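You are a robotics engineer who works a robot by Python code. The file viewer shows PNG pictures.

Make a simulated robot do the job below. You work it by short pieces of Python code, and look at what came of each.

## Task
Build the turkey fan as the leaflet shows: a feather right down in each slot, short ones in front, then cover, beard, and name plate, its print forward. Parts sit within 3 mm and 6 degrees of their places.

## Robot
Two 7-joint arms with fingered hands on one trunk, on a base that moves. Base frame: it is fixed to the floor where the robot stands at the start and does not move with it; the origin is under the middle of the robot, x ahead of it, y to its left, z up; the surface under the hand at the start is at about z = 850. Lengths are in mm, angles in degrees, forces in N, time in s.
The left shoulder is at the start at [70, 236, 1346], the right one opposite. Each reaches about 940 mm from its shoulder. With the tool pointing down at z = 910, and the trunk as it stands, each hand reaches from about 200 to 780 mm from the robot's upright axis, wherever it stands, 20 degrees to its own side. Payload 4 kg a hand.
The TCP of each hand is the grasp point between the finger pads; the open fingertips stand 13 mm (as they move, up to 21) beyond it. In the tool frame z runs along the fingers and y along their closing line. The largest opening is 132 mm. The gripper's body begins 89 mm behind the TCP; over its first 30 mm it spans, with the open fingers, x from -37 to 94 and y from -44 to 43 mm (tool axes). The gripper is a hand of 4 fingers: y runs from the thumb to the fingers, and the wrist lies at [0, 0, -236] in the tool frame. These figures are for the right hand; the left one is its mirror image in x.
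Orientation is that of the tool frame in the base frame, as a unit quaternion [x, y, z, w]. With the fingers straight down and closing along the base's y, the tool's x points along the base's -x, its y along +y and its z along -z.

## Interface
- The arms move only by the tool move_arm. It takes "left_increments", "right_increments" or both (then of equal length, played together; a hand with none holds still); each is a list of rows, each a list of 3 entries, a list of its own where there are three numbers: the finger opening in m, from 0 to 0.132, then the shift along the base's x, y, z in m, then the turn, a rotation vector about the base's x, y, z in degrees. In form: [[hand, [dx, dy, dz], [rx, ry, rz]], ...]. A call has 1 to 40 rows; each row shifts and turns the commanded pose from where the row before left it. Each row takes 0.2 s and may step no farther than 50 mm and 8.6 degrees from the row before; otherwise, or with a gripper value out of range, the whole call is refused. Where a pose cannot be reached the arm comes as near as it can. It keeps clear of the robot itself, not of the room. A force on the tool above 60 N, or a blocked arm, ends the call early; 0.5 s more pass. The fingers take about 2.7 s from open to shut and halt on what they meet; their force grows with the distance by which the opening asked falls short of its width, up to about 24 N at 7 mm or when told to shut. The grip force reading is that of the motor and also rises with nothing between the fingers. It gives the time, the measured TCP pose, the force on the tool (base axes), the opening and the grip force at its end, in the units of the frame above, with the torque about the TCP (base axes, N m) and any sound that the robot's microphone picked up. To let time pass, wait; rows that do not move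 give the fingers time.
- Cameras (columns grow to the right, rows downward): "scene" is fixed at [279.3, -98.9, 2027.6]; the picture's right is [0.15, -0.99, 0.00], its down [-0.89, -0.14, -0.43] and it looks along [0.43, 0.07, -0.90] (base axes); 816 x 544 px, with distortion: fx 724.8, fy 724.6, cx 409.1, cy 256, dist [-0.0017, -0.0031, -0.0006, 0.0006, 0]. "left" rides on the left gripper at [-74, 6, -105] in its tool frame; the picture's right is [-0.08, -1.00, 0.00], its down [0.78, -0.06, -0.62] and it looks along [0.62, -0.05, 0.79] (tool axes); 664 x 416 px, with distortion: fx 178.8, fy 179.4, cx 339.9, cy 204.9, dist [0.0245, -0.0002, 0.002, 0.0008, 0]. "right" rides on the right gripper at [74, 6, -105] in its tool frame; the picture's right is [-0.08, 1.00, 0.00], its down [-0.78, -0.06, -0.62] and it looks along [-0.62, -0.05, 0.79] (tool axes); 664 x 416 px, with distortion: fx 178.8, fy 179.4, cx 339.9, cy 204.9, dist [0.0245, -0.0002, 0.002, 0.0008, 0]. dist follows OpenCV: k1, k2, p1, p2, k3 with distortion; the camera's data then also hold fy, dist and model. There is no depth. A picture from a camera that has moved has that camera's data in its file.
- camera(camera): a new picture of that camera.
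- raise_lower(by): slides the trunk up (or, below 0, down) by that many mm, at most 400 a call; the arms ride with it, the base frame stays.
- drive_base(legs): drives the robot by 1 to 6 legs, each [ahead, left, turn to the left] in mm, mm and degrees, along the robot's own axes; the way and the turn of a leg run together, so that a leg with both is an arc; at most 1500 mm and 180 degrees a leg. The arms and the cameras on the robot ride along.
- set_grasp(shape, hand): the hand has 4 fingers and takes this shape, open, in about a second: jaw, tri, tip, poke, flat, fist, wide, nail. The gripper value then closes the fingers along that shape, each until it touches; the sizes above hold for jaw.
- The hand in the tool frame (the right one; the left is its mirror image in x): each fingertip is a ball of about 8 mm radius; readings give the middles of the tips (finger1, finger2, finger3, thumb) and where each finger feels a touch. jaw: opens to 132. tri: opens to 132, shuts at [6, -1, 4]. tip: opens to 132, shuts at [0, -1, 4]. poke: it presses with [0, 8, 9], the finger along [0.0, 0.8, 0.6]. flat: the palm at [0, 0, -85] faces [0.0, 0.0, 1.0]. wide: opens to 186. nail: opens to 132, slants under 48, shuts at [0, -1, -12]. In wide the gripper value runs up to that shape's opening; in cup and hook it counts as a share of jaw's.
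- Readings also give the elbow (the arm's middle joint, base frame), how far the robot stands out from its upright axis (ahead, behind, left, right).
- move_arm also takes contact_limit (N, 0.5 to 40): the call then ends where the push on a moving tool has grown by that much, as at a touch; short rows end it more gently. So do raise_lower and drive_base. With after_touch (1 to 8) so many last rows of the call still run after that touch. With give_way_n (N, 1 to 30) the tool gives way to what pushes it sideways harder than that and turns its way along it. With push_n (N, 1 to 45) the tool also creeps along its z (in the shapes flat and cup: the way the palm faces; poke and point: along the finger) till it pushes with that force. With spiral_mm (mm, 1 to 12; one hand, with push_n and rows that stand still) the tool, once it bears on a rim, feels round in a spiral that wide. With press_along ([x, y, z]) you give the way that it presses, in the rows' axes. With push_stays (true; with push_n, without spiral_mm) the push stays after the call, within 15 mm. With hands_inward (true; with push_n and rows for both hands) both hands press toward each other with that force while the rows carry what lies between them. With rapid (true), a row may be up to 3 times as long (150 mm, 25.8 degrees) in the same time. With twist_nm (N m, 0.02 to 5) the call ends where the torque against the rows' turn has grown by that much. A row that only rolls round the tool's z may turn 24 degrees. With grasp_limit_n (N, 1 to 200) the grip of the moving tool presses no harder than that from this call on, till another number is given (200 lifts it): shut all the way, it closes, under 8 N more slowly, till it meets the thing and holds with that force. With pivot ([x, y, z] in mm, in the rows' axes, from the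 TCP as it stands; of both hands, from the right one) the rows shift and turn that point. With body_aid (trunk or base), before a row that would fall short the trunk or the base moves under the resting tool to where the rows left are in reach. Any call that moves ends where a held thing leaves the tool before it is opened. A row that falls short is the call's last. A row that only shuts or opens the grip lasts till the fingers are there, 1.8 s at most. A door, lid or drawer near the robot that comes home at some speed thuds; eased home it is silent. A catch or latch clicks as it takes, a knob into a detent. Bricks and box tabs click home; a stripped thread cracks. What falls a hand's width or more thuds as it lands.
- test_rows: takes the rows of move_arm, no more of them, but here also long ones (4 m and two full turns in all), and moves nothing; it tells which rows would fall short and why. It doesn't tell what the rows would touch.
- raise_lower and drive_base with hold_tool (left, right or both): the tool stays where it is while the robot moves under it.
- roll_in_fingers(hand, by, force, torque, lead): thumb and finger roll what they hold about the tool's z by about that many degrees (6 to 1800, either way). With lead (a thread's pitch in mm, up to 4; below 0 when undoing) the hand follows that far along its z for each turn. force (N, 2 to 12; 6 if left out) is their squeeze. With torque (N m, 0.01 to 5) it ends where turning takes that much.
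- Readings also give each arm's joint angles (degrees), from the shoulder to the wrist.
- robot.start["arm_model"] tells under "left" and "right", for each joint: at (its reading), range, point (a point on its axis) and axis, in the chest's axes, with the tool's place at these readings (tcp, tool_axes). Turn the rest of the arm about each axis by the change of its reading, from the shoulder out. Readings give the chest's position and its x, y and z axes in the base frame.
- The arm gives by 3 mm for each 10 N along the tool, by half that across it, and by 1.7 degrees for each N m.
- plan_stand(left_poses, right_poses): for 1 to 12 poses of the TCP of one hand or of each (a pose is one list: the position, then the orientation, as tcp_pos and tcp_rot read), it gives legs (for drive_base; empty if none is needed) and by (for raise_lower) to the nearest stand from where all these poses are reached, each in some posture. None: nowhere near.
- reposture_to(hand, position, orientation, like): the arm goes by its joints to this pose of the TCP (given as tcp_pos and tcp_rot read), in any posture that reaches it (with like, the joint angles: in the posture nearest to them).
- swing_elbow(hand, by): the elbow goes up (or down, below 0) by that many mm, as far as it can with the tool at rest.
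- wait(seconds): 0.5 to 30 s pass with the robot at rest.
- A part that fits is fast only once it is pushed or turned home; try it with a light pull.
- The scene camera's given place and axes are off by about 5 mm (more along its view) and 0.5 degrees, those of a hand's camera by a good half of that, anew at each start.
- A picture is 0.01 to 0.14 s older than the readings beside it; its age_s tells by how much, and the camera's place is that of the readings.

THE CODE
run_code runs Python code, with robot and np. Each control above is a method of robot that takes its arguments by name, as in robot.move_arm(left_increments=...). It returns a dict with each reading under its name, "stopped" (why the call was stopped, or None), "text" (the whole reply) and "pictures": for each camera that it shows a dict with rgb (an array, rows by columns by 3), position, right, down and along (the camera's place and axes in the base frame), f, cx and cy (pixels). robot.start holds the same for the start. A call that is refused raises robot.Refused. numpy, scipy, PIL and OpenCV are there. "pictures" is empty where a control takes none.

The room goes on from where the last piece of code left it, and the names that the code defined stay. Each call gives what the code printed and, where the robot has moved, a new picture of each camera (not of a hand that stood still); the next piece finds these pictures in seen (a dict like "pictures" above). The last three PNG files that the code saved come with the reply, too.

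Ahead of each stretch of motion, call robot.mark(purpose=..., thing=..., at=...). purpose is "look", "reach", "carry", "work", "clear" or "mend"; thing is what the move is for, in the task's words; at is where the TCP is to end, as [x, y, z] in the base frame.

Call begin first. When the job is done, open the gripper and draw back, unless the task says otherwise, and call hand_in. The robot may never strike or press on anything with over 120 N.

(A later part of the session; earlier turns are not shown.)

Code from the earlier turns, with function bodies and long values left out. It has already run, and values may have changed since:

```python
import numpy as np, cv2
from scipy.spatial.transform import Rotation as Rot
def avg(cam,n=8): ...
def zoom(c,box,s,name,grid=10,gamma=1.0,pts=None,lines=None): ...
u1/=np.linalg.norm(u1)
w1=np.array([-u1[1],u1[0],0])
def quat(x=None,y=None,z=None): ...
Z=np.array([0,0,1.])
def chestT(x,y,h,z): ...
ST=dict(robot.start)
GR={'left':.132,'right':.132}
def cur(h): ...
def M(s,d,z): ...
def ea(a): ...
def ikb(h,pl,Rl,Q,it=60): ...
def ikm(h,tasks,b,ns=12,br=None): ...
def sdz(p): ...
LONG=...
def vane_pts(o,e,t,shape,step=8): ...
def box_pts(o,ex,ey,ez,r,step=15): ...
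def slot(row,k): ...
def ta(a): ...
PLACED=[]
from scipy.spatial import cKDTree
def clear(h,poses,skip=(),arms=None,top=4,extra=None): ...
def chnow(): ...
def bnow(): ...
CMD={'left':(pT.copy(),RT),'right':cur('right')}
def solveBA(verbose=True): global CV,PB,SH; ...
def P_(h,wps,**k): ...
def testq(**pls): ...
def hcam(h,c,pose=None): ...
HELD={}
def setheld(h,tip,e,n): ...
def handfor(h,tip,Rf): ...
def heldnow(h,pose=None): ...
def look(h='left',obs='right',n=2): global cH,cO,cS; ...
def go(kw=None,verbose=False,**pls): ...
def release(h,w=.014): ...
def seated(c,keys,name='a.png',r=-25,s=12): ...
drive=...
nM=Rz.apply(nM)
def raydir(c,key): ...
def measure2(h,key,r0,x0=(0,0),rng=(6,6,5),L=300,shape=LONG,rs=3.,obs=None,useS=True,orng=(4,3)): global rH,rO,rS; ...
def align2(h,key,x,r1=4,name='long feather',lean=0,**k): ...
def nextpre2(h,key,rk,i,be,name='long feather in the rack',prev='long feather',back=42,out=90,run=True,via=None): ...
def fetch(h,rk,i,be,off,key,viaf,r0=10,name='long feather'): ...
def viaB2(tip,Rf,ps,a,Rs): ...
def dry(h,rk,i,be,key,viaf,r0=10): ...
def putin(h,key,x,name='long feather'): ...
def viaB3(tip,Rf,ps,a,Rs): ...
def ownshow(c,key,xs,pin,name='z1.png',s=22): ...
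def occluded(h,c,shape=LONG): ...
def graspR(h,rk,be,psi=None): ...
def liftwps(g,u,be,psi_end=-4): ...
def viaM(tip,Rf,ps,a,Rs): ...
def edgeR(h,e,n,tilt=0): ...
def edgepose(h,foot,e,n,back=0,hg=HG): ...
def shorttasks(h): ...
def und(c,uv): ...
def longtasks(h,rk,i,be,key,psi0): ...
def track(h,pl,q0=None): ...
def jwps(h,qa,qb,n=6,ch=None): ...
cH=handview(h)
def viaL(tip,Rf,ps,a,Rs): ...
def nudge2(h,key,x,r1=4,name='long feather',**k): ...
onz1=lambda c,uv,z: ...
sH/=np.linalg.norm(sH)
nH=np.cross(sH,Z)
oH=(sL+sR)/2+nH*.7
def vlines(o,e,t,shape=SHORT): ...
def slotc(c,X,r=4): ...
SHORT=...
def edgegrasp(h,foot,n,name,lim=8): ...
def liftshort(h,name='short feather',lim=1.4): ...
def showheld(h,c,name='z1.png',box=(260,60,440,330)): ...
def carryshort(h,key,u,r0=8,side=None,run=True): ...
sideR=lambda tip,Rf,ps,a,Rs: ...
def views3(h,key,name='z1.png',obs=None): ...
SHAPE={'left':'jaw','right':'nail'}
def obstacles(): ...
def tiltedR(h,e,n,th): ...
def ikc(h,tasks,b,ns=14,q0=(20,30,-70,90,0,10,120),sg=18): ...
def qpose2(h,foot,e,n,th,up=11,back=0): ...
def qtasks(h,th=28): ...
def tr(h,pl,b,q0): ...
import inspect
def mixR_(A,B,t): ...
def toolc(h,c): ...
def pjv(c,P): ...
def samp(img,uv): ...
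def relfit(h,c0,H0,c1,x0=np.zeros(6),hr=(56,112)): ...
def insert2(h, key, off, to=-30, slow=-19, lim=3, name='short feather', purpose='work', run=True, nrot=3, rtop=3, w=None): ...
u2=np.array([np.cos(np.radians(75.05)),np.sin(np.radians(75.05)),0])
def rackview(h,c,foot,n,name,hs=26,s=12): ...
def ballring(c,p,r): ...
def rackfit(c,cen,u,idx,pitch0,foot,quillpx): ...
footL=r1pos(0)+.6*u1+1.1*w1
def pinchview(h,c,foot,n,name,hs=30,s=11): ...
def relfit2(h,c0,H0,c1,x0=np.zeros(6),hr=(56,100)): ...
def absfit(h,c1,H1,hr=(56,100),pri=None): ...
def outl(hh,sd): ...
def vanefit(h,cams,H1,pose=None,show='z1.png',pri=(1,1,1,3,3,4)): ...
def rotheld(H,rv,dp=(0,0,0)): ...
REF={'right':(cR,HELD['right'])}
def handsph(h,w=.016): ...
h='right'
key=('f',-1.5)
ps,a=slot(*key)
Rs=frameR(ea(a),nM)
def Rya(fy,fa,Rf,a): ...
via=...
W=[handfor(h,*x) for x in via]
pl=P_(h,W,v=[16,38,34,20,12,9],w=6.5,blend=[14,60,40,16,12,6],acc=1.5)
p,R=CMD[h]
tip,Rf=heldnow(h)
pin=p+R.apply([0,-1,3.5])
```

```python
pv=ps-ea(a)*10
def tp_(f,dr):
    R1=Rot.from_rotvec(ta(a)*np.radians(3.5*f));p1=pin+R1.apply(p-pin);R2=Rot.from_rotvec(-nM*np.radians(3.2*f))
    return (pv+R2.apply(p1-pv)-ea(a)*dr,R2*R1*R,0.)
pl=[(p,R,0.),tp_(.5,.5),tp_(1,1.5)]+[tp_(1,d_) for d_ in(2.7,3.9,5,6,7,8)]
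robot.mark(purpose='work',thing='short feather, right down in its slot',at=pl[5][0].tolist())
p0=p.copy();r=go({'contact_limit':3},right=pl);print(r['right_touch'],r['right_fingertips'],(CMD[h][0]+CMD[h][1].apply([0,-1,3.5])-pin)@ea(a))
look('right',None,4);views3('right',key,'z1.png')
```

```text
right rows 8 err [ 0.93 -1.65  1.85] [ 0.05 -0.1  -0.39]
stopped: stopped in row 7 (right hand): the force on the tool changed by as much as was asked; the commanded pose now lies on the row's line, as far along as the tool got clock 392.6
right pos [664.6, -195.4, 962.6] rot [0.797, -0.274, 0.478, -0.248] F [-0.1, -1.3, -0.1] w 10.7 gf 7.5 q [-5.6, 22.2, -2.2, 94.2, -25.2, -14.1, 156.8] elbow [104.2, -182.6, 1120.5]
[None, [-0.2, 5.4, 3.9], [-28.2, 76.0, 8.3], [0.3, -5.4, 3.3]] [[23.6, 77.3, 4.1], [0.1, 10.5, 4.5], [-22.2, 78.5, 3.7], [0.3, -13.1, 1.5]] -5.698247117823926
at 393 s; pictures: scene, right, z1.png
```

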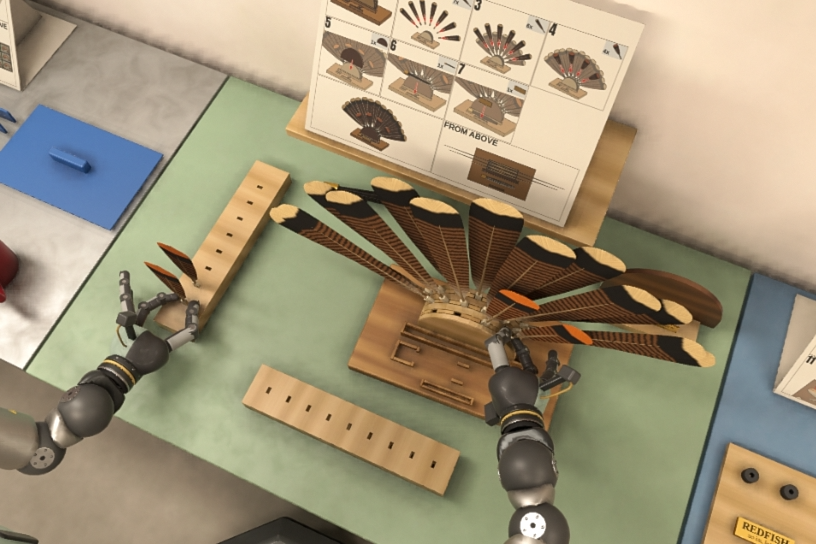

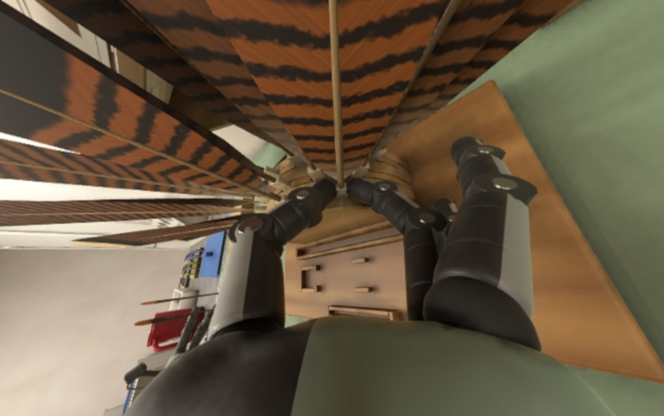

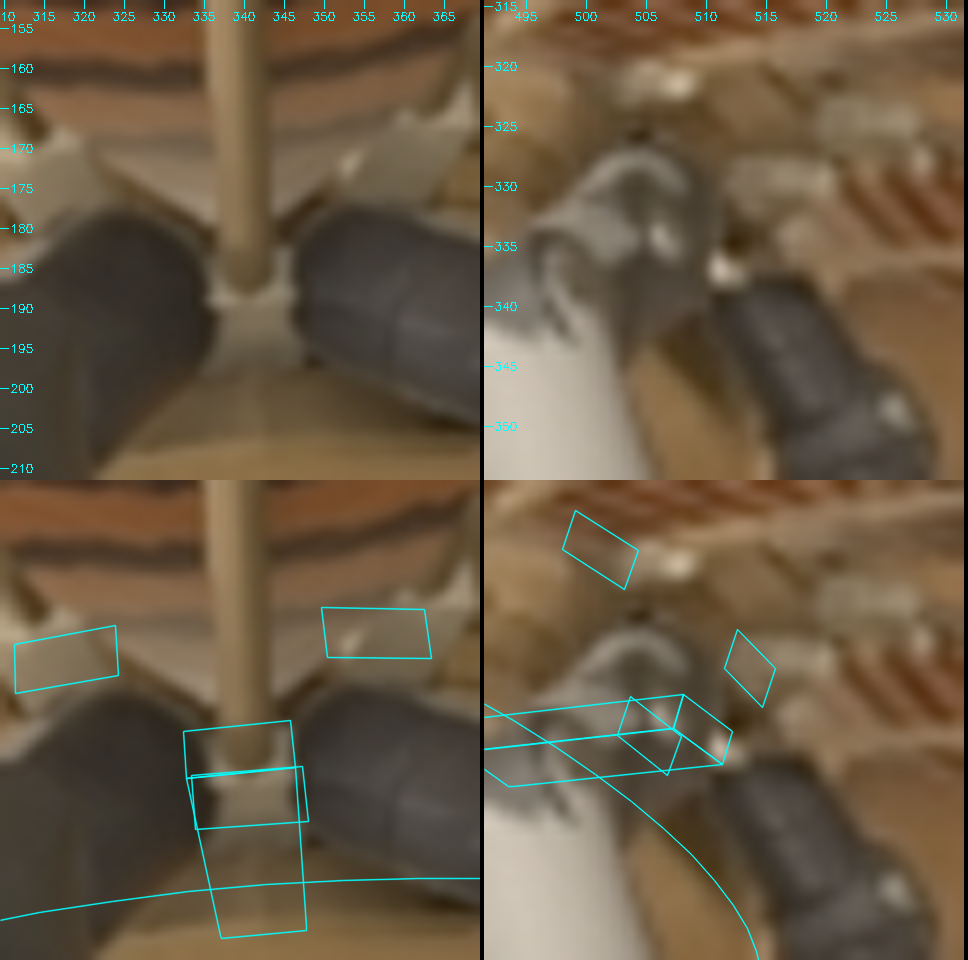

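```python
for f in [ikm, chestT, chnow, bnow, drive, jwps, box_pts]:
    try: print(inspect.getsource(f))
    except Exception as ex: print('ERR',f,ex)
print(oH,sH,nH,LONG.tolist(),bnow())
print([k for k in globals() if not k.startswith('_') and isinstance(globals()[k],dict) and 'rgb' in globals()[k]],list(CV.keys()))
print({k:v for k,v in ST.items() if 'stand' in k or 'base' in k or 'chest' in k})
s=avg('scene',8);cS=dict(CV['S'],rgb=s['rgb'],f32=s['f32']);zoom(cS,(300,0,650,230),4,'z1.png',0)
zoom(cS,(590,250,760,380),8,'z2.png',10,gamma=.8)
```

```text
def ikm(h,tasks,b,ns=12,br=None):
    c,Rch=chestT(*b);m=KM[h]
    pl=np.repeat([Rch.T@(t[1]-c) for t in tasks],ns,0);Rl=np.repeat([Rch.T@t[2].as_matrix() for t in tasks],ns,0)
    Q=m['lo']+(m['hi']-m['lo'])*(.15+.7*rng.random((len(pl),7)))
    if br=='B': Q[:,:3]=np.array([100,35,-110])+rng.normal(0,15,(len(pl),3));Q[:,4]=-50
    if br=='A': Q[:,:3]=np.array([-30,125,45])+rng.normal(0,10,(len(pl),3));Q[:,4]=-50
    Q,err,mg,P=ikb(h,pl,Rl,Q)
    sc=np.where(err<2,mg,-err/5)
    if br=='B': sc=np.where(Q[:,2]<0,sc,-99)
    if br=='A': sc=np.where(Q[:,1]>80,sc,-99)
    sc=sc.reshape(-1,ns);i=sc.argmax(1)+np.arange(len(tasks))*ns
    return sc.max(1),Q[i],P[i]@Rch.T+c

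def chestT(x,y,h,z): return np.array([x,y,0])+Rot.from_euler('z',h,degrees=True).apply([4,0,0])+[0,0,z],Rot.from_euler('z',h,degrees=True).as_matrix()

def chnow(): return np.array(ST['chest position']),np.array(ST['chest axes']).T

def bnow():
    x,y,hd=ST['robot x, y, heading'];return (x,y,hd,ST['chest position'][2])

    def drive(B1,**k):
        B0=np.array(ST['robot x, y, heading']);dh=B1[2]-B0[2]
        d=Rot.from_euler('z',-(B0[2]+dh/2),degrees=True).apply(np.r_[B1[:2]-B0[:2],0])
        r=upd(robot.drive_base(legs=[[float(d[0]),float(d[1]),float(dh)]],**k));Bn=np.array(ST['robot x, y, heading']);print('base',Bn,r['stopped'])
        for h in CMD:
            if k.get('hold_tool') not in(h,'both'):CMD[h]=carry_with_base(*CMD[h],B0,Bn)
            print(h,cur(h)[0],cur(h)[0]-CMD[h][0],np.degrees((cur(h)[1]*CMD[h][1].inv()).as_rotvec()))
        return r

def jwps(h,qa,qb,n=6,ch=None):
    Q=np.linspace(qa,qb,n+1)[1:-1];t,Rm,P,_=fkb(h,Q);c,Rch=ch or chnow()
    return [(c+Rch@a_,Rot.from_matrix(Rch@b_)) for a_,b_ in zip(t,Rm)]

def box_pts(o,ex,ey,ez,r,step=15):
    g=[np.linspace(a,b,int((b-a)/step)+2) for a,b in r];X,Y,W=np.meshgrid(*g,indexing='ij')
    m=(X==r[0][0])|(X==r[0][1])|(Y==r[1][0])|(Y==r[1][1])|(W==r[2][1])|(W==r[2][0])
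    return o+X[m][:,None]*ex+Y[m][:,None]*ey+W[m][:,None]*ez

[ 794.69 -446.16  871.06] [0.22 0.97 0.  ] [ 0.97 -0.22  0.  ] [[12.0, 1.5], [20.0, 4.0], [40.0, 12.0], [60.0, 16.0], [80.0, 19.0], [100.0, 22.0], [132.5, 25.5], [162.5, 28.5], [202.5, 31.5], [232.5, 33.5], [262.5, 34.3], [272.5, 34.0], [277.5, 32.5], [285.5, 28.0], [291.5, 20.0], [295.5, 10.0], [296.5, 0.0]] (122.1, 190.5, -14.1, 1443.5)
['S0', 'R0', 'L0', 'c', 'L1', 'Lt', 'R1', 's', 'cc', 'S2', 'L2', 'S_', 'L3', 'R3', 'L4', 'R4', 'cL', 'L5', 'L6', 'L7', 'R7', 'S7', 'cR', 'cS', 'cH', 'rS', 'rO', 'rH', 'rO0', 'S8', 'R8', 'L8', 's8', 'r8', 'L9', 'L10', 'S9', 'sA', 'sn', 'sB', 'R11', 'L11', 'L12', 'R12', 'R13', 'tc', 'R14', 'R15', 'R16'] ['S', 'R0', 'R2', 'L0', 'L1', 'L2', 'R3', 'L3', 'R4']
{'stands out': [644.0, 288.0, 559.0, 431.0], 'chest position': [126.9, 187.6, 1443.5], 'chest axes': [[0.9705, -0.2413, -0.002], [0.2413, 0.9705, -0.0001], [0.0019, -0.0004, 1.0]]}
at 393 s; pictures: z1.png, z2.png
```

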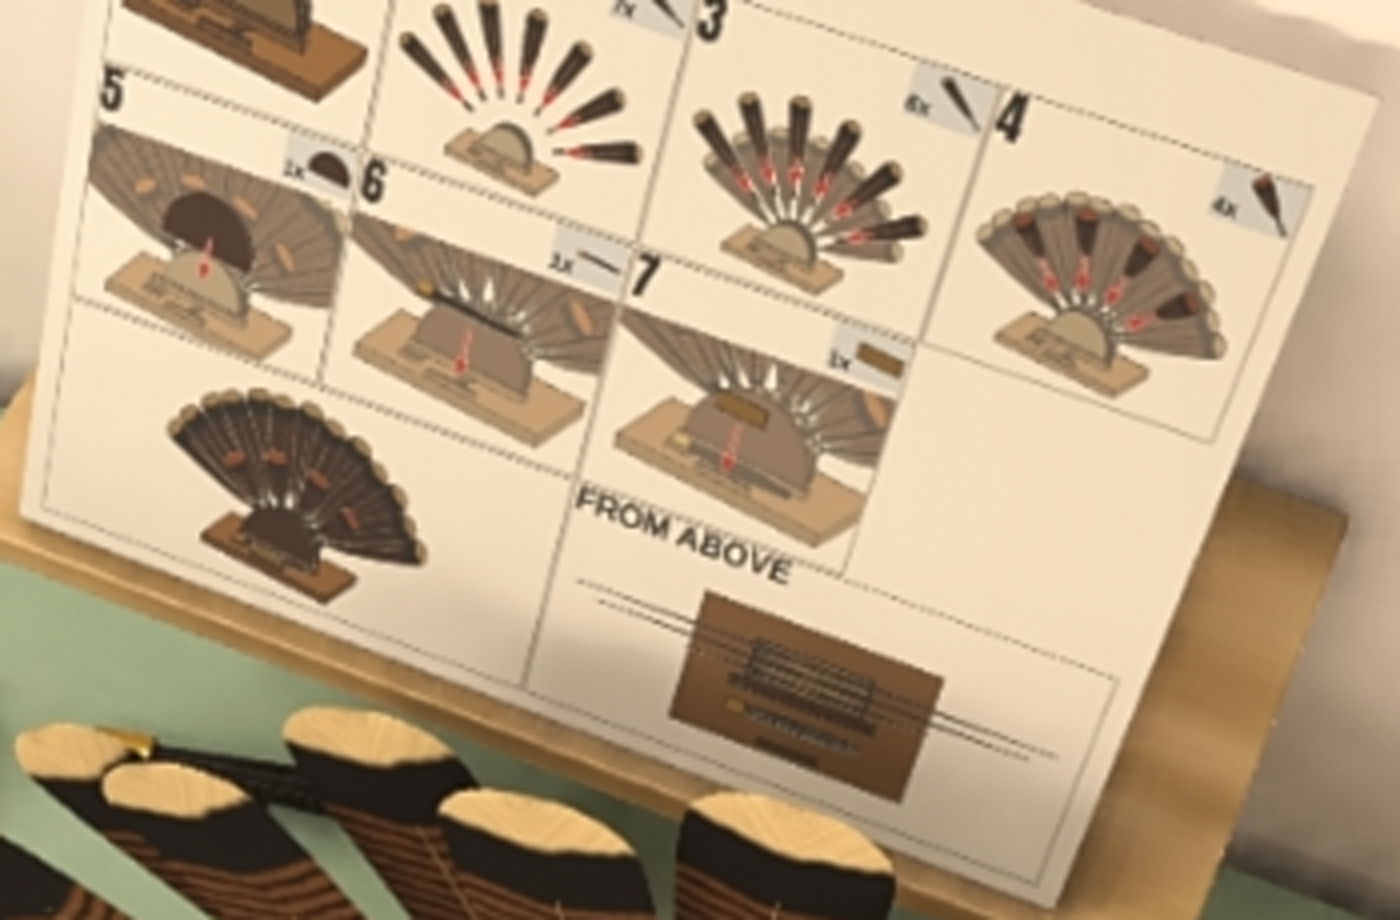

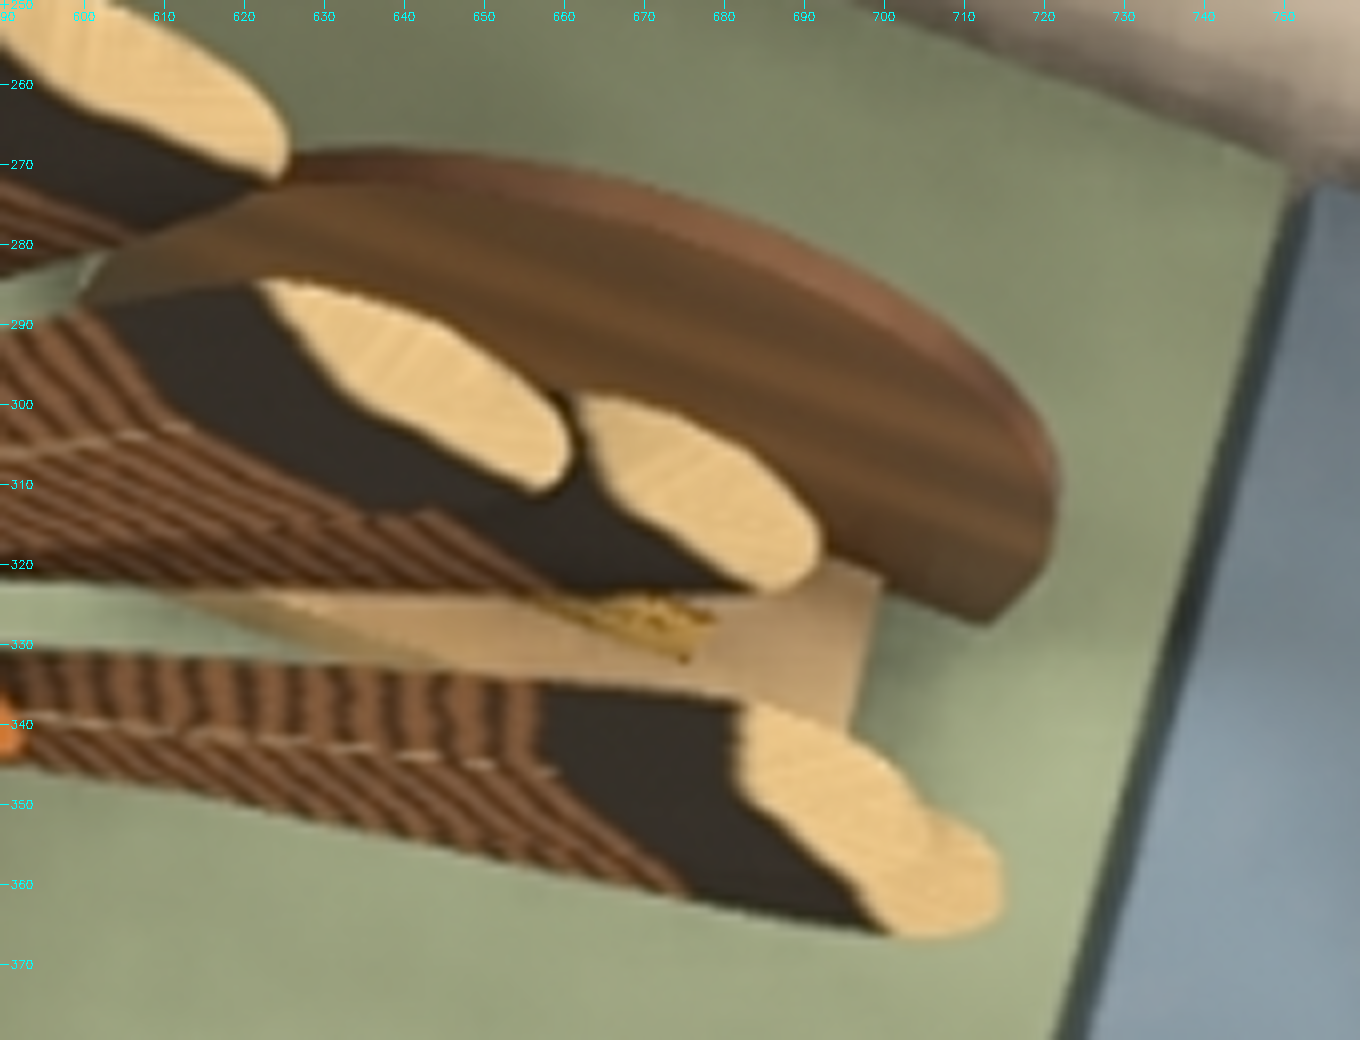

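```python
_hs1=handsph
def handsph(h,w=.016):
    if SHAPE[h]!='wide':return _hs1(h,w)
    sg=1 if h=='right' else -1;yt=w*500+8;zt=np.interp(yt,[74,101],[5,-13]);f=np.clip((yt-74)/27,-1,1.1);S=[]
    for x in(-23,0,23):
        ch=np.array([[yt,zt,8],[79+18*f,-15-18*f,9.5],[68+10*f,-51-11*f,11],[30,-92,13]])
        for a,b in zip(ch[:-1],ch[1:]):
            for t in np.linspace(0,1,5):q=a+(b-a)*t;S.append([x,q[0],q[1],q[2]])
    ch=np.array([[-yt-2,zt-1,9.8],[-79-19*f,-17-19*f,10.5],[-76-9*f,-53-11*f,12],[-33,-92,14]])
    for a,b in zip(ch[:-1],ch[1:]):
        for t in np.linspace(0,1,6):q=a+(b-a)*t;S.append([0,q[0],q[1],q[2]])
    S+=[[0,0,-125,48],[0,0,-150,45],[0,0,-180,45],[0,0,-236,56],[sg*78,6,-110,18],[sg*60,6,-135,12],[-sg*60,0,-170,22]]
    return np.array(S,float)
def wideR(n,beta,roll=0):
    b=np.radians(beta);R=quat(x=-n*np.sin(b)-Z*np.cos(b),z=n*np.cos(b)-Z*np.sin(b));return Rot.from_rotvec(n*np.radians(roll))*R   # roll>0: right end lower
def widepose(cen,n,beta,roll=0,c=43,up=0):
    R=wideR(n,beta,roll);return cen+Rot.from_rotvec(n*np.radians(roll)).apply(Z*c)+Z*up-R.apply([0,-1,-12]),R
cenH=M(-285,145,881);cenM=M(0,-56,893)
PL0=list(PLACED);PLACED_ALL=PL0+[k for k in[('f',-1.5),('f',.5),('f',1.5)] if k not in PL0]
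def Ofan():
    P=[vane_pts(slot(*k)[0],ea(slot(*k)[1]),ta(slot(*k)[1]),SHORT if k[0]=='f' else LONG) for k in PLACED_ALL];return np.concatenate(P)
TF=cKDTree(Ofan())
def armclr(A): 
    Q=np.r_[np.linspace(A[5],A[3],9),np.linspace(A[3],A[1],6)];return (TF.query(Q)[0]-np.r_[np.full(9,56),np.full(6,65)]).min()
for b in[(225,-200,-13,1443),(225,-330,-13,1443),(260,-330,-13,1443),(230,-420,-13,1443),(225,-260,-13,1520),(225,-260,-13,1350),(200,-330,0,1443),(260,-260,-30,1443)]:
    T_=[('pick',*widepose(cenH,nH,74,5)),('pick+',*widepose(cenH,nH,74,5,up=50)),('out',*widepose(M(-480,60,930),nH,74,5)),('front',*widepose(M(-300,-130,930),nM,66,5)),('pl+',*widepose(cenM,nM,62,0,up=22)),('pl',*widepose(cenM,nM,68,0))]
    sc,Q,A=ikm('right',T_,b,ns=24)
    print(b,sc.round(),[round(armclr(a_)) for a_ in A]);print(Q[[0,5]].round())
```

```text
(225, -200, -13, 1443) [29. 33. 37. 12. 19. 17.] [-13, 38, 146, 155, 78, 55]
[[ 25.   6. -16.  74. -53. -74. -22.]
 [ 23.  -6. -75.  84.  11. -90. -27.]]
(225, -330, -13, 1443) [ 26.  24.  24.  18.  -8. -13.] [15, 38, 146, 155, 64, 34]
[[ 33.   3. -38.  69. -55. -70.   2.]
 [ 28. -23. -78.  57.  -8. -84.  -4.]]
(260, -330, -13, 1443) [31. 29. 22. 15.  0. -4.] [33, 38, 146, 155, 77, 49]
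[[  74.   10. -110.   79.  -53.  -24.   66.]
 [  25.  -23.  -82.   64.   -3.  -87.   -6.]]
(230, -420, -13, 1443) [ 21.  19.  30.  16. -55. -47.] [33, 38, 146, 155, 20, 20]
[[ 56.  -2. -79.  59. -62. -43.  44.]
 [ 27. -23. -81.  53.  -3. -88.  -5.]]
(225, -260, -13, 1520) [36. 35. 42. 26.  8.  6.] [29, 38, 146, 155, 78, 55]
[[ 60.  13. -98.  59. -46. -24.  38.]
 [ 30. -17. -81.  58. -21. -74.  11.]]
(225, -260, -13, 1350) [26. 25. 22.  1.  9.  7.] [33, 38, 146, 146, 77, 55]
[[  86.   19. -109.   85.  -58.  -15.   65.]
 [  27.  -16.  -73.   85.    4. -101.  -21.]]
(200, -330, 0, 1443) [31. 28. 31. 15.  8.  7.] [33, 38, 146, 155, 77, 55]
[[  73.   24. -106.   78.  -53.  -24.   65.]
 [  29.  -16.  -69.   65.   -2.  -88.   -7.]]
(260, -260, -30, 1443) [22. 23. 34. 17.  1. -2.] [24, 38, 146, 155, 78, 53]
[[ 57.  -1. -80.  59. -60. -37.  26.]
 [ 22. -23. -88.  68.  -2. -85. -17.]]
at 393 s; pictures: none, as the robot has not moved
```

```python
h='right';p,R=CMD[h];zt=R.apply([0,0,1]);Rw=wideR(nM,68)
def Rz_(R,d): return R*Rot.from_rotvec([0,0,np.radians(d)])
rv=(R.inv()*Rw).as_rotvec();print(np.degrees(rv))
g0=GR[h];GR[h]=.02
W=[(p-zt*22+Z*2,R,.024),(p-zt*60+Z*14,Rz_(R,-16),.035),(M(-130,-150,1030),mixR_(Rz_(R,-16),Rw,.45),.07),(M(-230,-190,1020),Rw,.10)]
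pl=P_(h,W,v=[10,22,32,32],w=7.5,blend=[10,25,50],acc=1.5);GR[h]=g0
PLACED.append(key) if isinstance(PLACED,list) else PLACED.add(key)
A=track(h,pl);clear(h,pl[2:],arms=A[2:],top=6);clear(h,pl[:3],top=6);print(len(pl),testq(right=pl))
```

```text
[-44.35  40.22 140.01]
right track margins [17, 18, 18, 19, 23, 24, 21, 18, 15, 12, 10, 8, 6, 4, 2, 1, 0, -10, -14, -6, 0, 4, 12, 8, 1, -20, -64, -98, -108] end q [   2.   23.   -0.  112.   84. -113.  172.]
right clear [('hub', 7.7, 0, 45), ('f-1.5', 8.5, 0, 15), ('base', 12.4, 0, 0), ('f-0.5', 15.2, 0, 49), ('m-1.5', 19.1, 0, 45), ('m-2.5', 20.9, 0, 15)]
right clear [('hub', -0.1, 0, 45), ('f-1.5', 4.5, 0, 15), ('base', 5.9, 0, 0), ('f-0.5', 8.3, 0, 50), ('m-1.5', 8.7, 0, 45), ('m-2.5', 10.7, 0, 15)]
["right hand would fall short: row 14, 15, 16, 17, 18, 19, 20, 21, 22, 23, 24, 25, 26, 27 (row 14: the arm would meet the robot's body; short by 4.0 mm and 4.0 degrees; another posture of the arm reaches the last pose; with body_aid the robot looks for a place from which the rows are in reach)"]
29 False
at 393 s; pictures: scene
```

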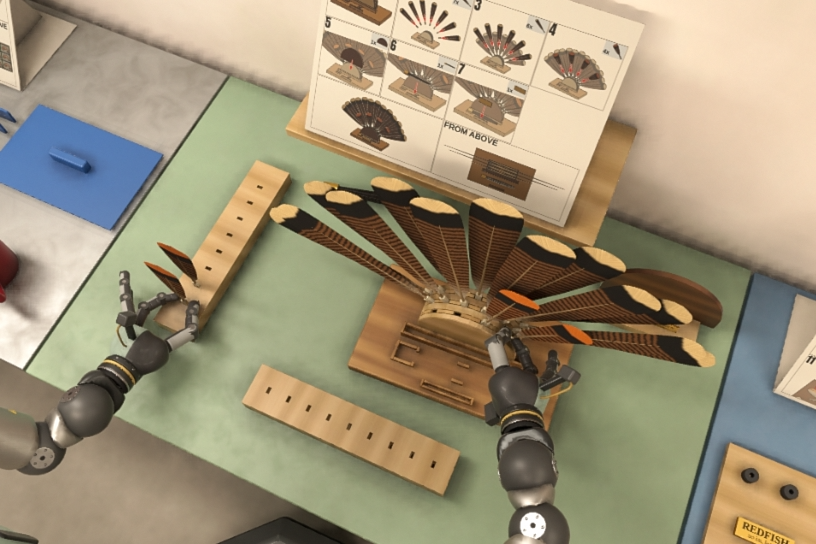

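```python
GR[h]=.02
W0=[(p-zt*22+Z*2,R,.024),(p-zt*62+Z*14,Rz_(R,-20),.035)]
pl0=P_(h,W0,v=10);q=np.array(ST['right_joint angles']);c_,Rch=chnow()
for p_,R_,_ in pl0: q=ikb(h,np.array([Rch.T@(p_-c_)]),np.array([Rch.T@R_.as_matrix()]),np.array([q],float),it=12)[0][0]
pw=M(-215,-175,1010);sc,Qw,_=ikc(h,[('w',pw,Rw)],bnow(),q0=(35,40,-70,95,0,-70,-20),sg=5);print(q.round(),Qw.round(),sc)
J=jwps(h,q,Qw[0],6)
W=W0+[(p_,R_,.035+.013*(i+1)) for i,(p_,R_) in enumerate(J)]+[(pw,Rw,.11)]
print(np.array([sdz(w_[0]) for w_ in W]).round())
pl=P_(h,W,v=[10,22]+[32]*6,w=8.2,blend=[10,20]+[12]*5,acc=1.5);GR[h]=g0
A=track(h,pl);clear(h,pl[4:],arms=A[4:],top=6);print(len(pl),testq(right=pl))
```

```text
[-15.  21.   9. 107. -34. -17. 139.] [[ 26.  74. -43. 113. -59. -29.  20.]] [24.69]
[[ -74.  -59.  974.]
 [ -87.  -93. 1003.]
 [ -44.  -81. 1024.]
 [ -24.  -85. 1029.]
 [ -34.  -99. 1022.]
 [ -72. -119. 1012.]
 [-135. -142. 1005.]
 [-215. -175. 1010.]]
right track margins [17, 18, 18, 19, 24, 29, 34, 37, 37, 36, 36, 36, 36, 35, 35, 35, 35, 34, 34, 34, 34, 33, 33, 33, 31, 30, 29, 27, 25, 24, 24] end q [ 25.  74. -41. 113. -60. -29.  20.]
right clear [('f-0.5', -7.5, 9, 34), ('f-1.5', -6.5, 6, 32), ('m-1.5', -5.5, 8, 30), ('m-0.5', -4.2, 11, 30), ('b-1', 10.1, 9, 30), ('m-2.5', 14.1, 7, 0)]
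['every row is in reach']
31 True
at 393 s; pictures: scene
```

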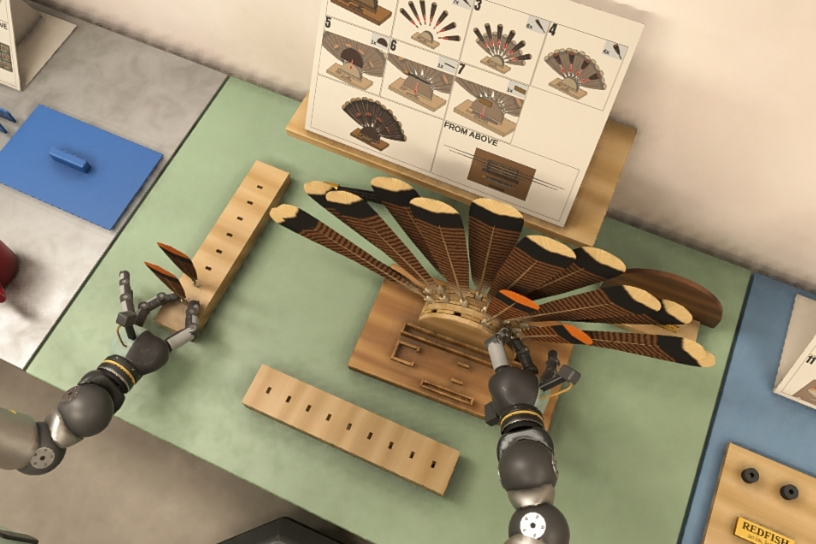

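```python
GR[h]=.02
pos=[M(-100,-128,1015),M(-115,-150,1018),M(-135,-165,1016),M(-160,-175,1014),M(-188,-180,1012)]
W=W0+[(pp,R_,.035+.013*(i+1)) for i,(pp,(_,R_)) in enumerate(zip(pos,J))]+[(M(-215,-182,1010),Rw,.11)]
pl=P_(h,W,v=[10,22]+[32]*6,w=8.2,blend=[10,20]+[8]*5,acc=1.5);GR[h]=g0
A=track(h,pl);clear(h,pl[4:],arms=A[4:],top=6);print(len(pl),testq(right=pl))
```

```text
right track margins [17, 18, 18, 19, 24, 29, 34, 36, 36, 35, 34, 34, 34, 33, 33, 33, 32, 32, 32, 31, 31, 30, 30, 30, 30, 29, 29, 29, 25, 22, 21] end q [ 15.  72. -30. 114. -63. -31.  18.]
right clear [('f-1.5', 24.2, 0, 15), ('f-0.5', 30.6, 0, 45), ('hub', 33.3, 0, 45), ('base', 37.6, 0, 0), ('m-2.5', 42.1, 0, 15), ('m-1.5', 43.7, 0, 45)]
['every row is in reach']
31 True
at 393 s; pictures: scene
```

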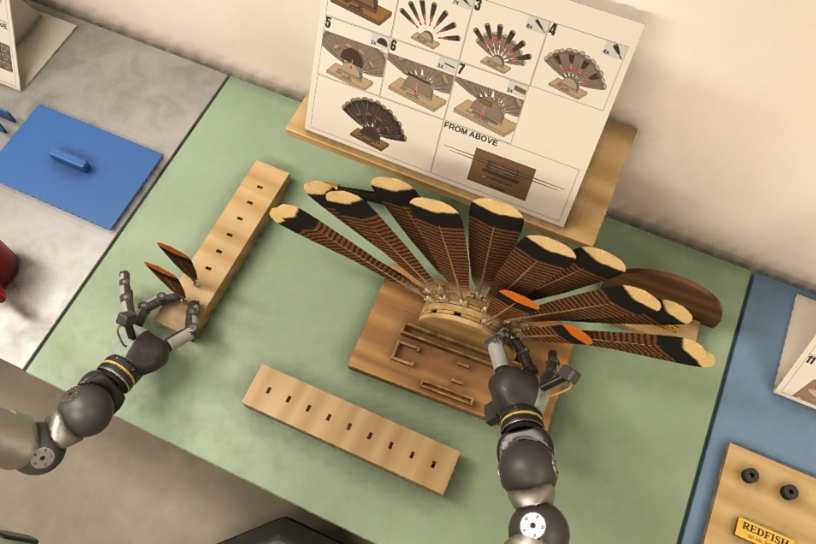

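```python
robot.mark(purpose='clear',thing='short feather',at=pl[-1][0].tolist())
release('right',.02);pl[0]=(pl[0][0],pl[0][1],.02)
r=go(right=pl)
look('right',None,6);R17=cH;seated(cS,[('f',-1.5),('f',-.5),('m',-1.5),('m',-2.5),('m',2.5),('b',3),('b',-3)],'z1.png')
zoom(cH,(0,0,664,416),2,'z2.png',20,gamma=.75)
```

```text
open 18.3 [0.5, 0.4, 0.0] ['right_touch: [-, -, [-29.2, 75.7, 7.8], -]']
right rows 30 err [-0.12  0.02 -0.2 ] [ 0.14  0.07 -0.13]
stopped: None clock 400.2
right pos [494.1, -310.7, 1009.8] rot [0.104, 0.976, -0.019, 0.189] F [0.0, 0.4, -0.3] w 105.8 gf 0.1 q [12.9, 71.0, -26.7, 114.7, -63.5, -31.1, 18.4] elbow [111.8, -384.4, 1324.9]
depths [(('f', -1.5), -24.2), (('f', -0.5), -30.0), (('m', -1.5), -22.0), (('m', -2.5), -22.8), (('m', 2.5), -22.6), (('b', 3), -24.2), (('b', -3), -24.4)]
at 400 s; pictures: scene, right, z1.png, z2.png
```

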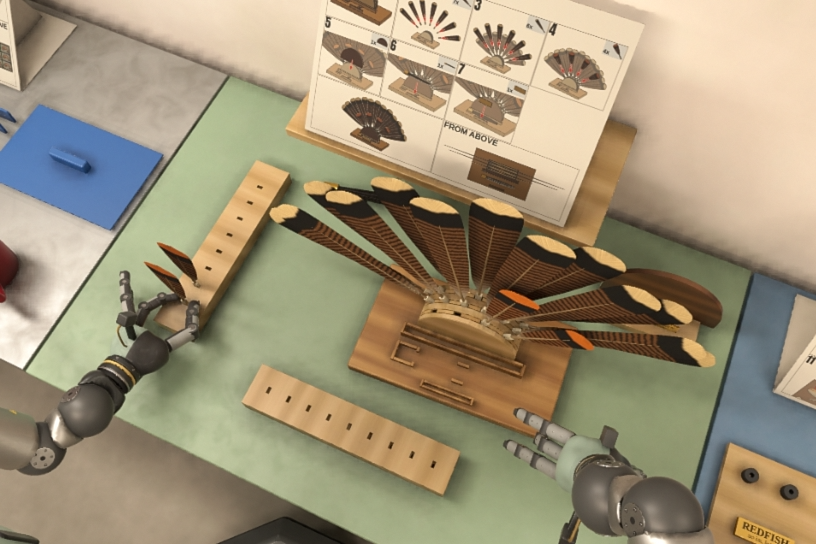

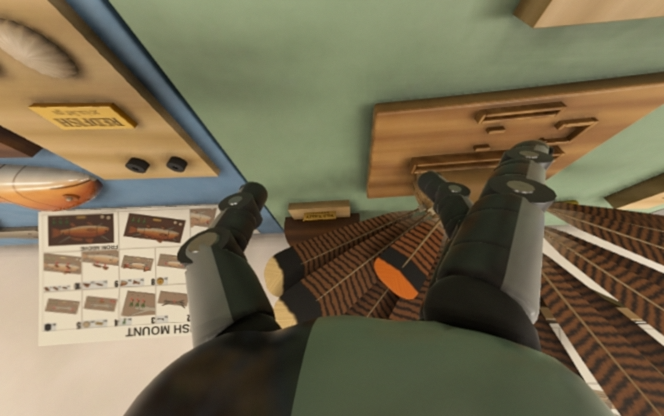

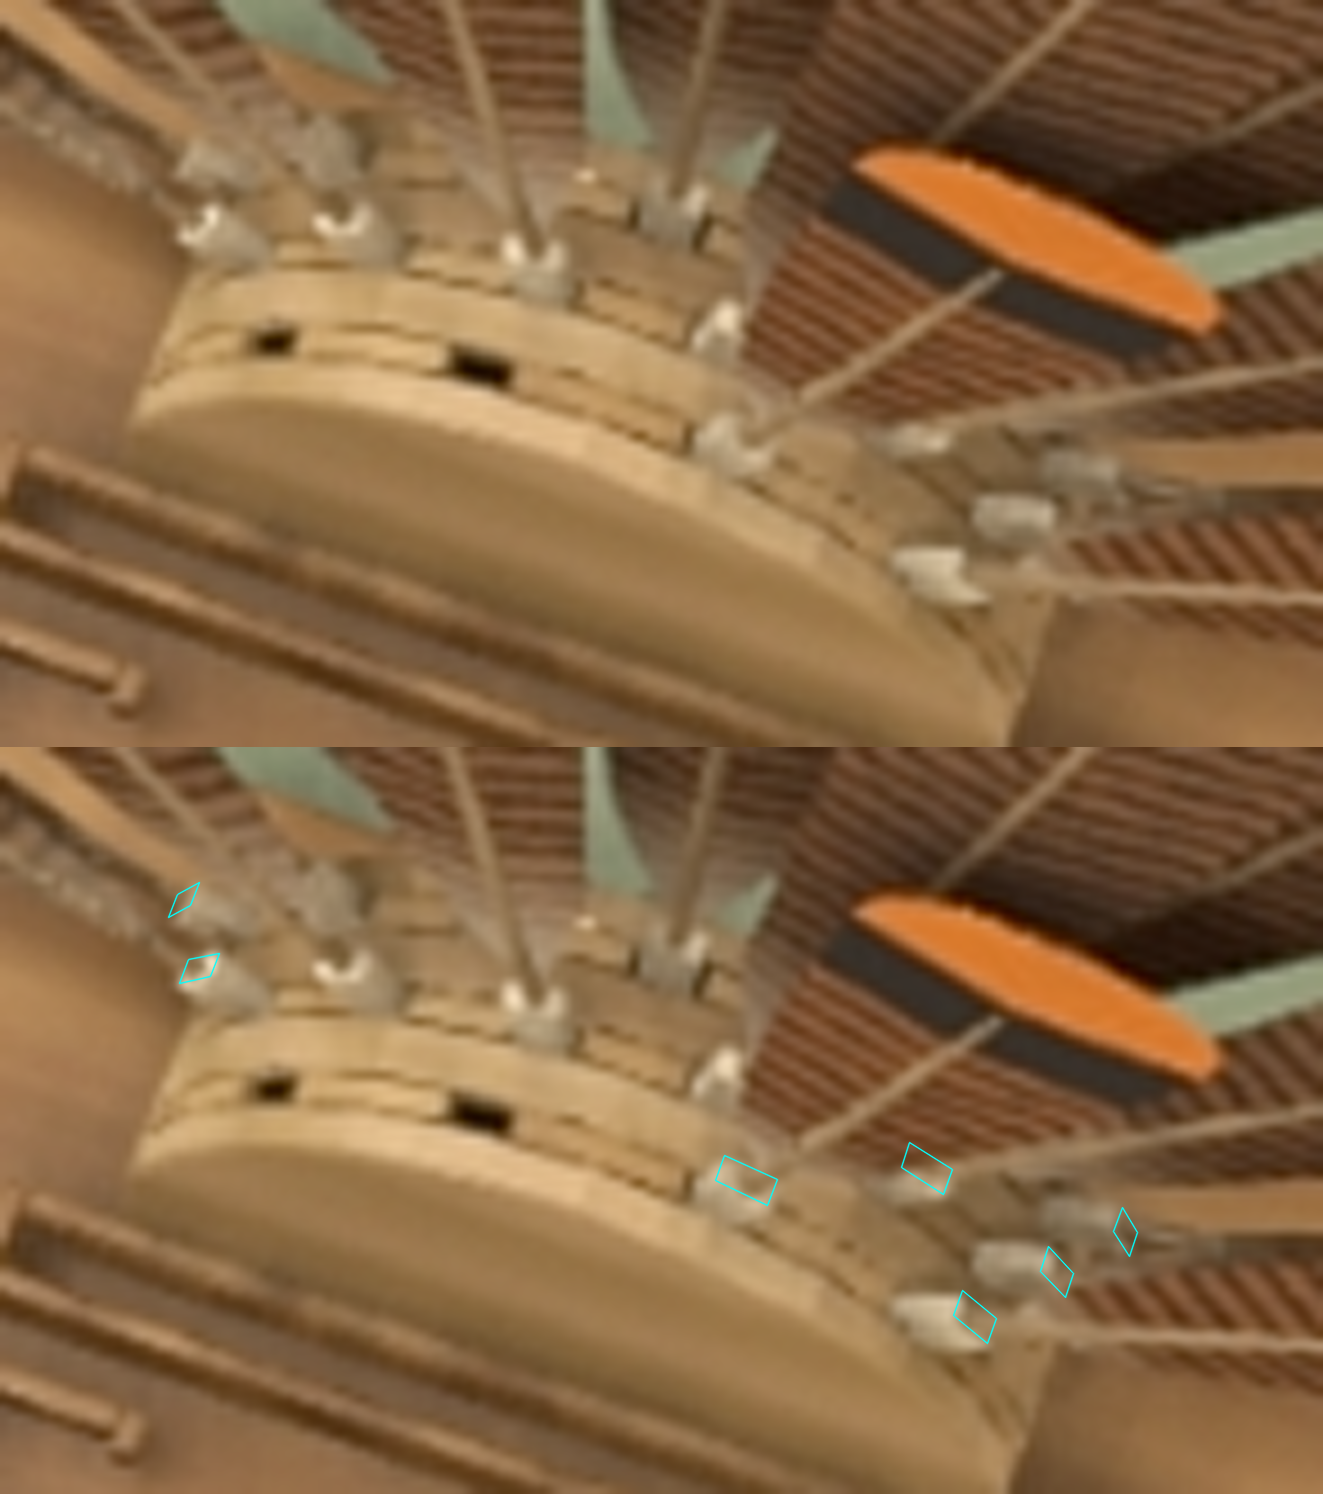

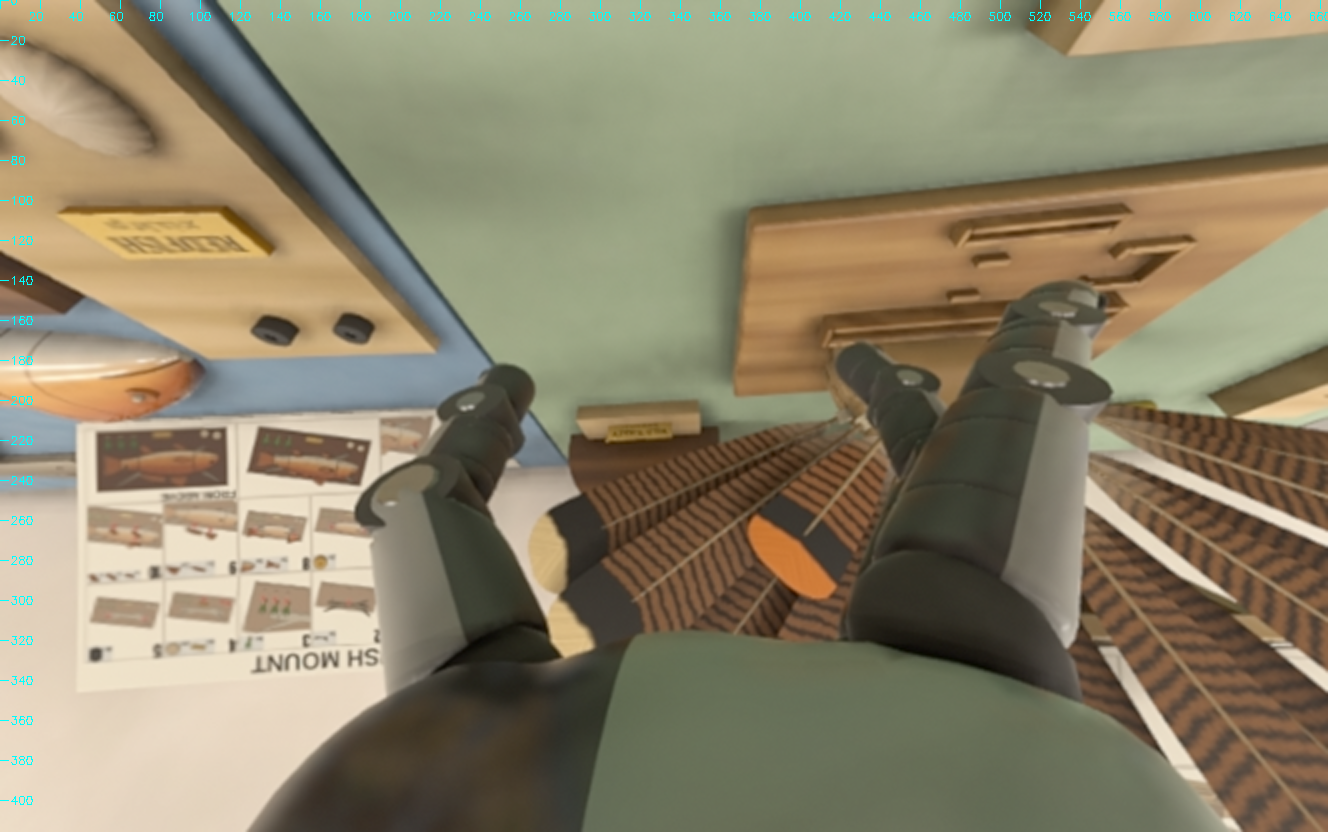

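```python
cL=hcam('left',avg('left',6));pinchview('left',cL,footL,u1,'z1.png');print(cur('left')[0],CMD['left'][0],ST['chest position'])
```

```text
[663.2 348.5 896.8] [666.24 351.87 896.18] [125.7, 187.7, 1444.0]
at 400 s; pictures: z1.png
```

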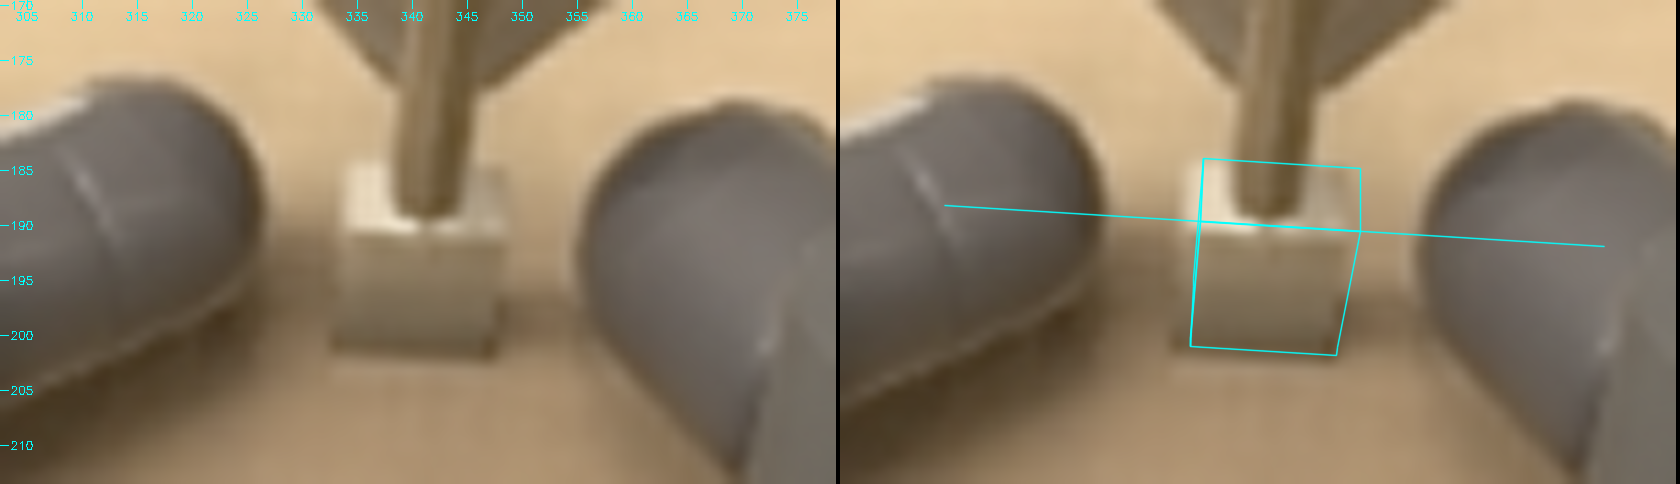

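```python
h='left';dv=.6*u1+.2*Z;footL=footL-.4*u1+.7*w1
p,R=CMD[h];robot.mark(purpose='reach',thing='short feather, by its quill',at=(p+dv).tolist())
r=go({'grasp_limit_n':7},left=[(p,R,GR[h]),(p+dv,R,.016),(p+dv,R,0.)]);print(r['left_fingertips'],r.get('left_touch'))
cL=hcam('left',avg('left',4));pinchview('left',cL,footL,u1,'z1.png')
T=r.get('left_touch')
if T and T[1] and T[3] and 7.5<r['left_grip_width']<13:
    setheld('left',footL-Z*25.5,Z,u1);HL0=HELD['left'];print(HL0[0])
    r=liftshort('left');print(r['left_fingertips'])
    cL=hcam('left',avg('left',4));s=avg('scene',4);cS=dict(CV['S'],rgb=s['rgb'],f32=s['f32'])
    showheld('left',cL,'z2.png',box=(230,0,450,260))
    Ho=vanefit('left',[cL,cS],HL0,show='z3.png');print(Ho[0])
```

```text
left rows 2 err [-1.92 -3.61 -0.58] [ 0.24 -0.14  0.02]
stopped: None clock 402.0
left pos [664.9, 348.1, 895.8] rot [0.111, 0.811, -0.075, 0.569] F [0.7, -0.5, 0.3] w 7.2 gf 7.4 q [20.9, 50.3, -99.5, 92.4, 66.2, -24.5, 145.0] elbow [387.4, 620.2, 1212.2]
[[-23.0, 92.9, -3.4], [-0.3, 9.2, 4.8], [22.7, 97.2, -6.5], [0.2, -12.7, 3.0]] [None, [0.1, 5.0, 4.7], None, [-0.3, -4.6, 3.1]]
at 402 s; pictures: scene, left, z1.png
```

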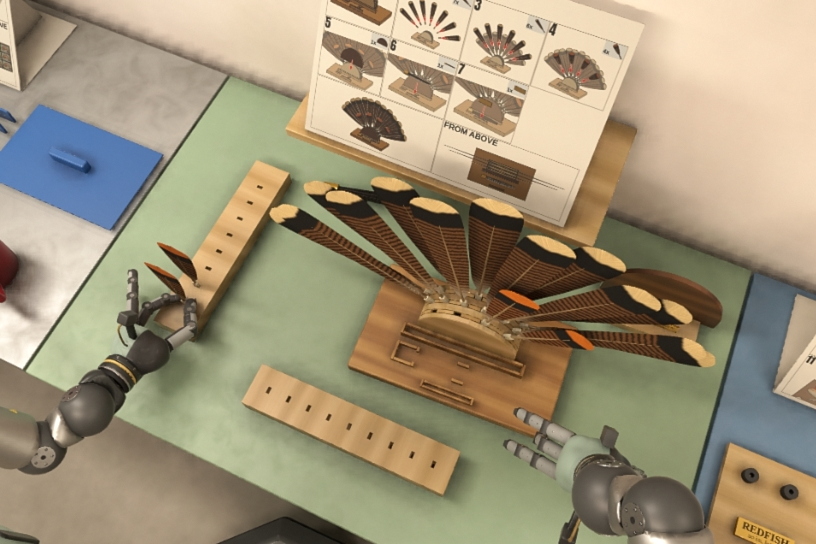

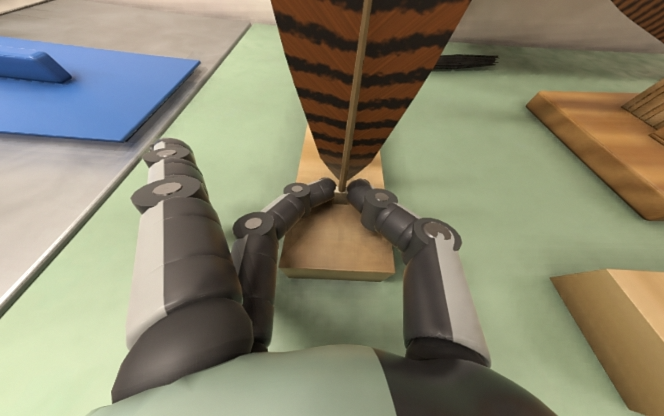

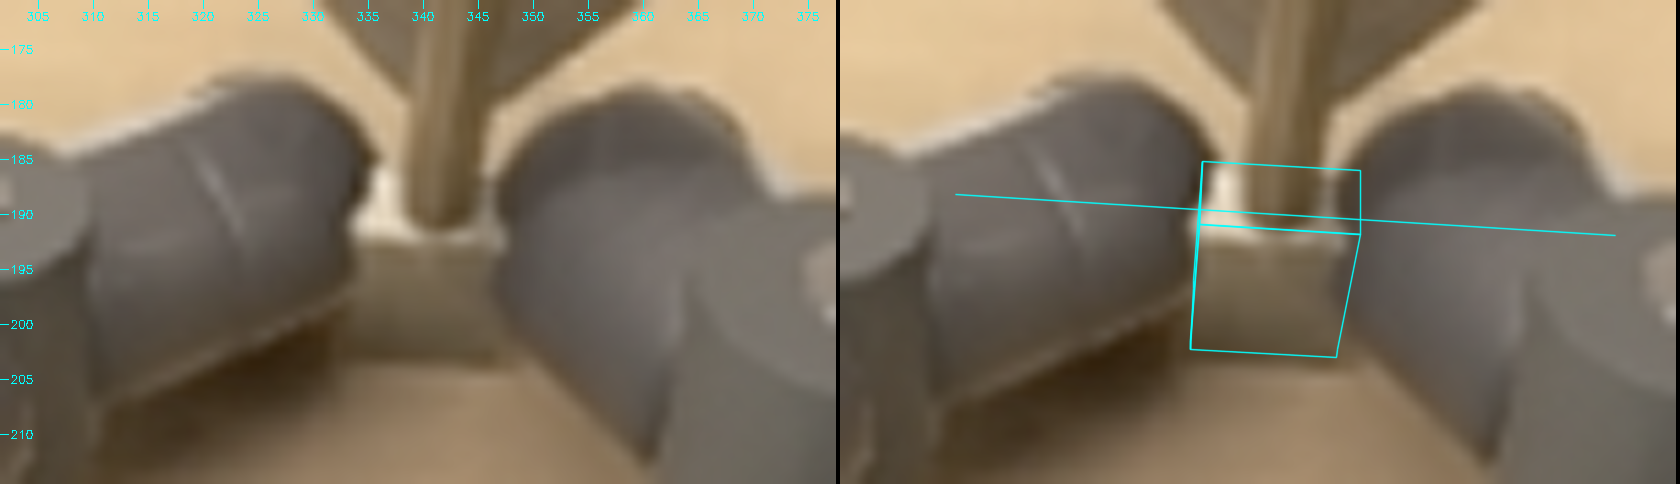

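```python
footL=footL-.9*u1+.6*w1
p,R=CMD[h];dv=-1.8*u1+.3*w1;robot.mark(purpose='reach',thing='short feather, by its quill',at=(p+dv).tolist())
r=go({'grasp_limit_n':7},left=[(p,R,0.),(p,R,.015),(p+dv,R,.015),(p+dv,R,0.)]);print(r['left_fingertips'],r.get('left_touch'))
cL=hcam('left',avg('left',4));pinchview('left',cL,footL,u1,'z1.png')
```

```text
left rows 3 err [-3.47 -3.57 -0.78] [ 0.21 -0.14 -0.13]
stopped: None clock 404.6
left pos [661.7, 348.9, 895.6] rot [0.112, 0.811, -0.076, 0.569] F [-0.1, -0.4, 0.4] w 5.3 gf 7.3 q [20.6, 50.4, -99.5, 92.6, 66.5, -24.4, 144.8] elbow [386.9, 620.9, 1212.6]
[[-23.0, 92.9, -3.4], [-0.3, 9.2, 4.8], [22.8, 89.7, -2.2], [0.2, -12.7, 3.0]] [None, [-0.6, 3.7, 5.1], None, [-0.4, -6.2, 3.6]]
at 405 s; pictures: scene, z1.png
```

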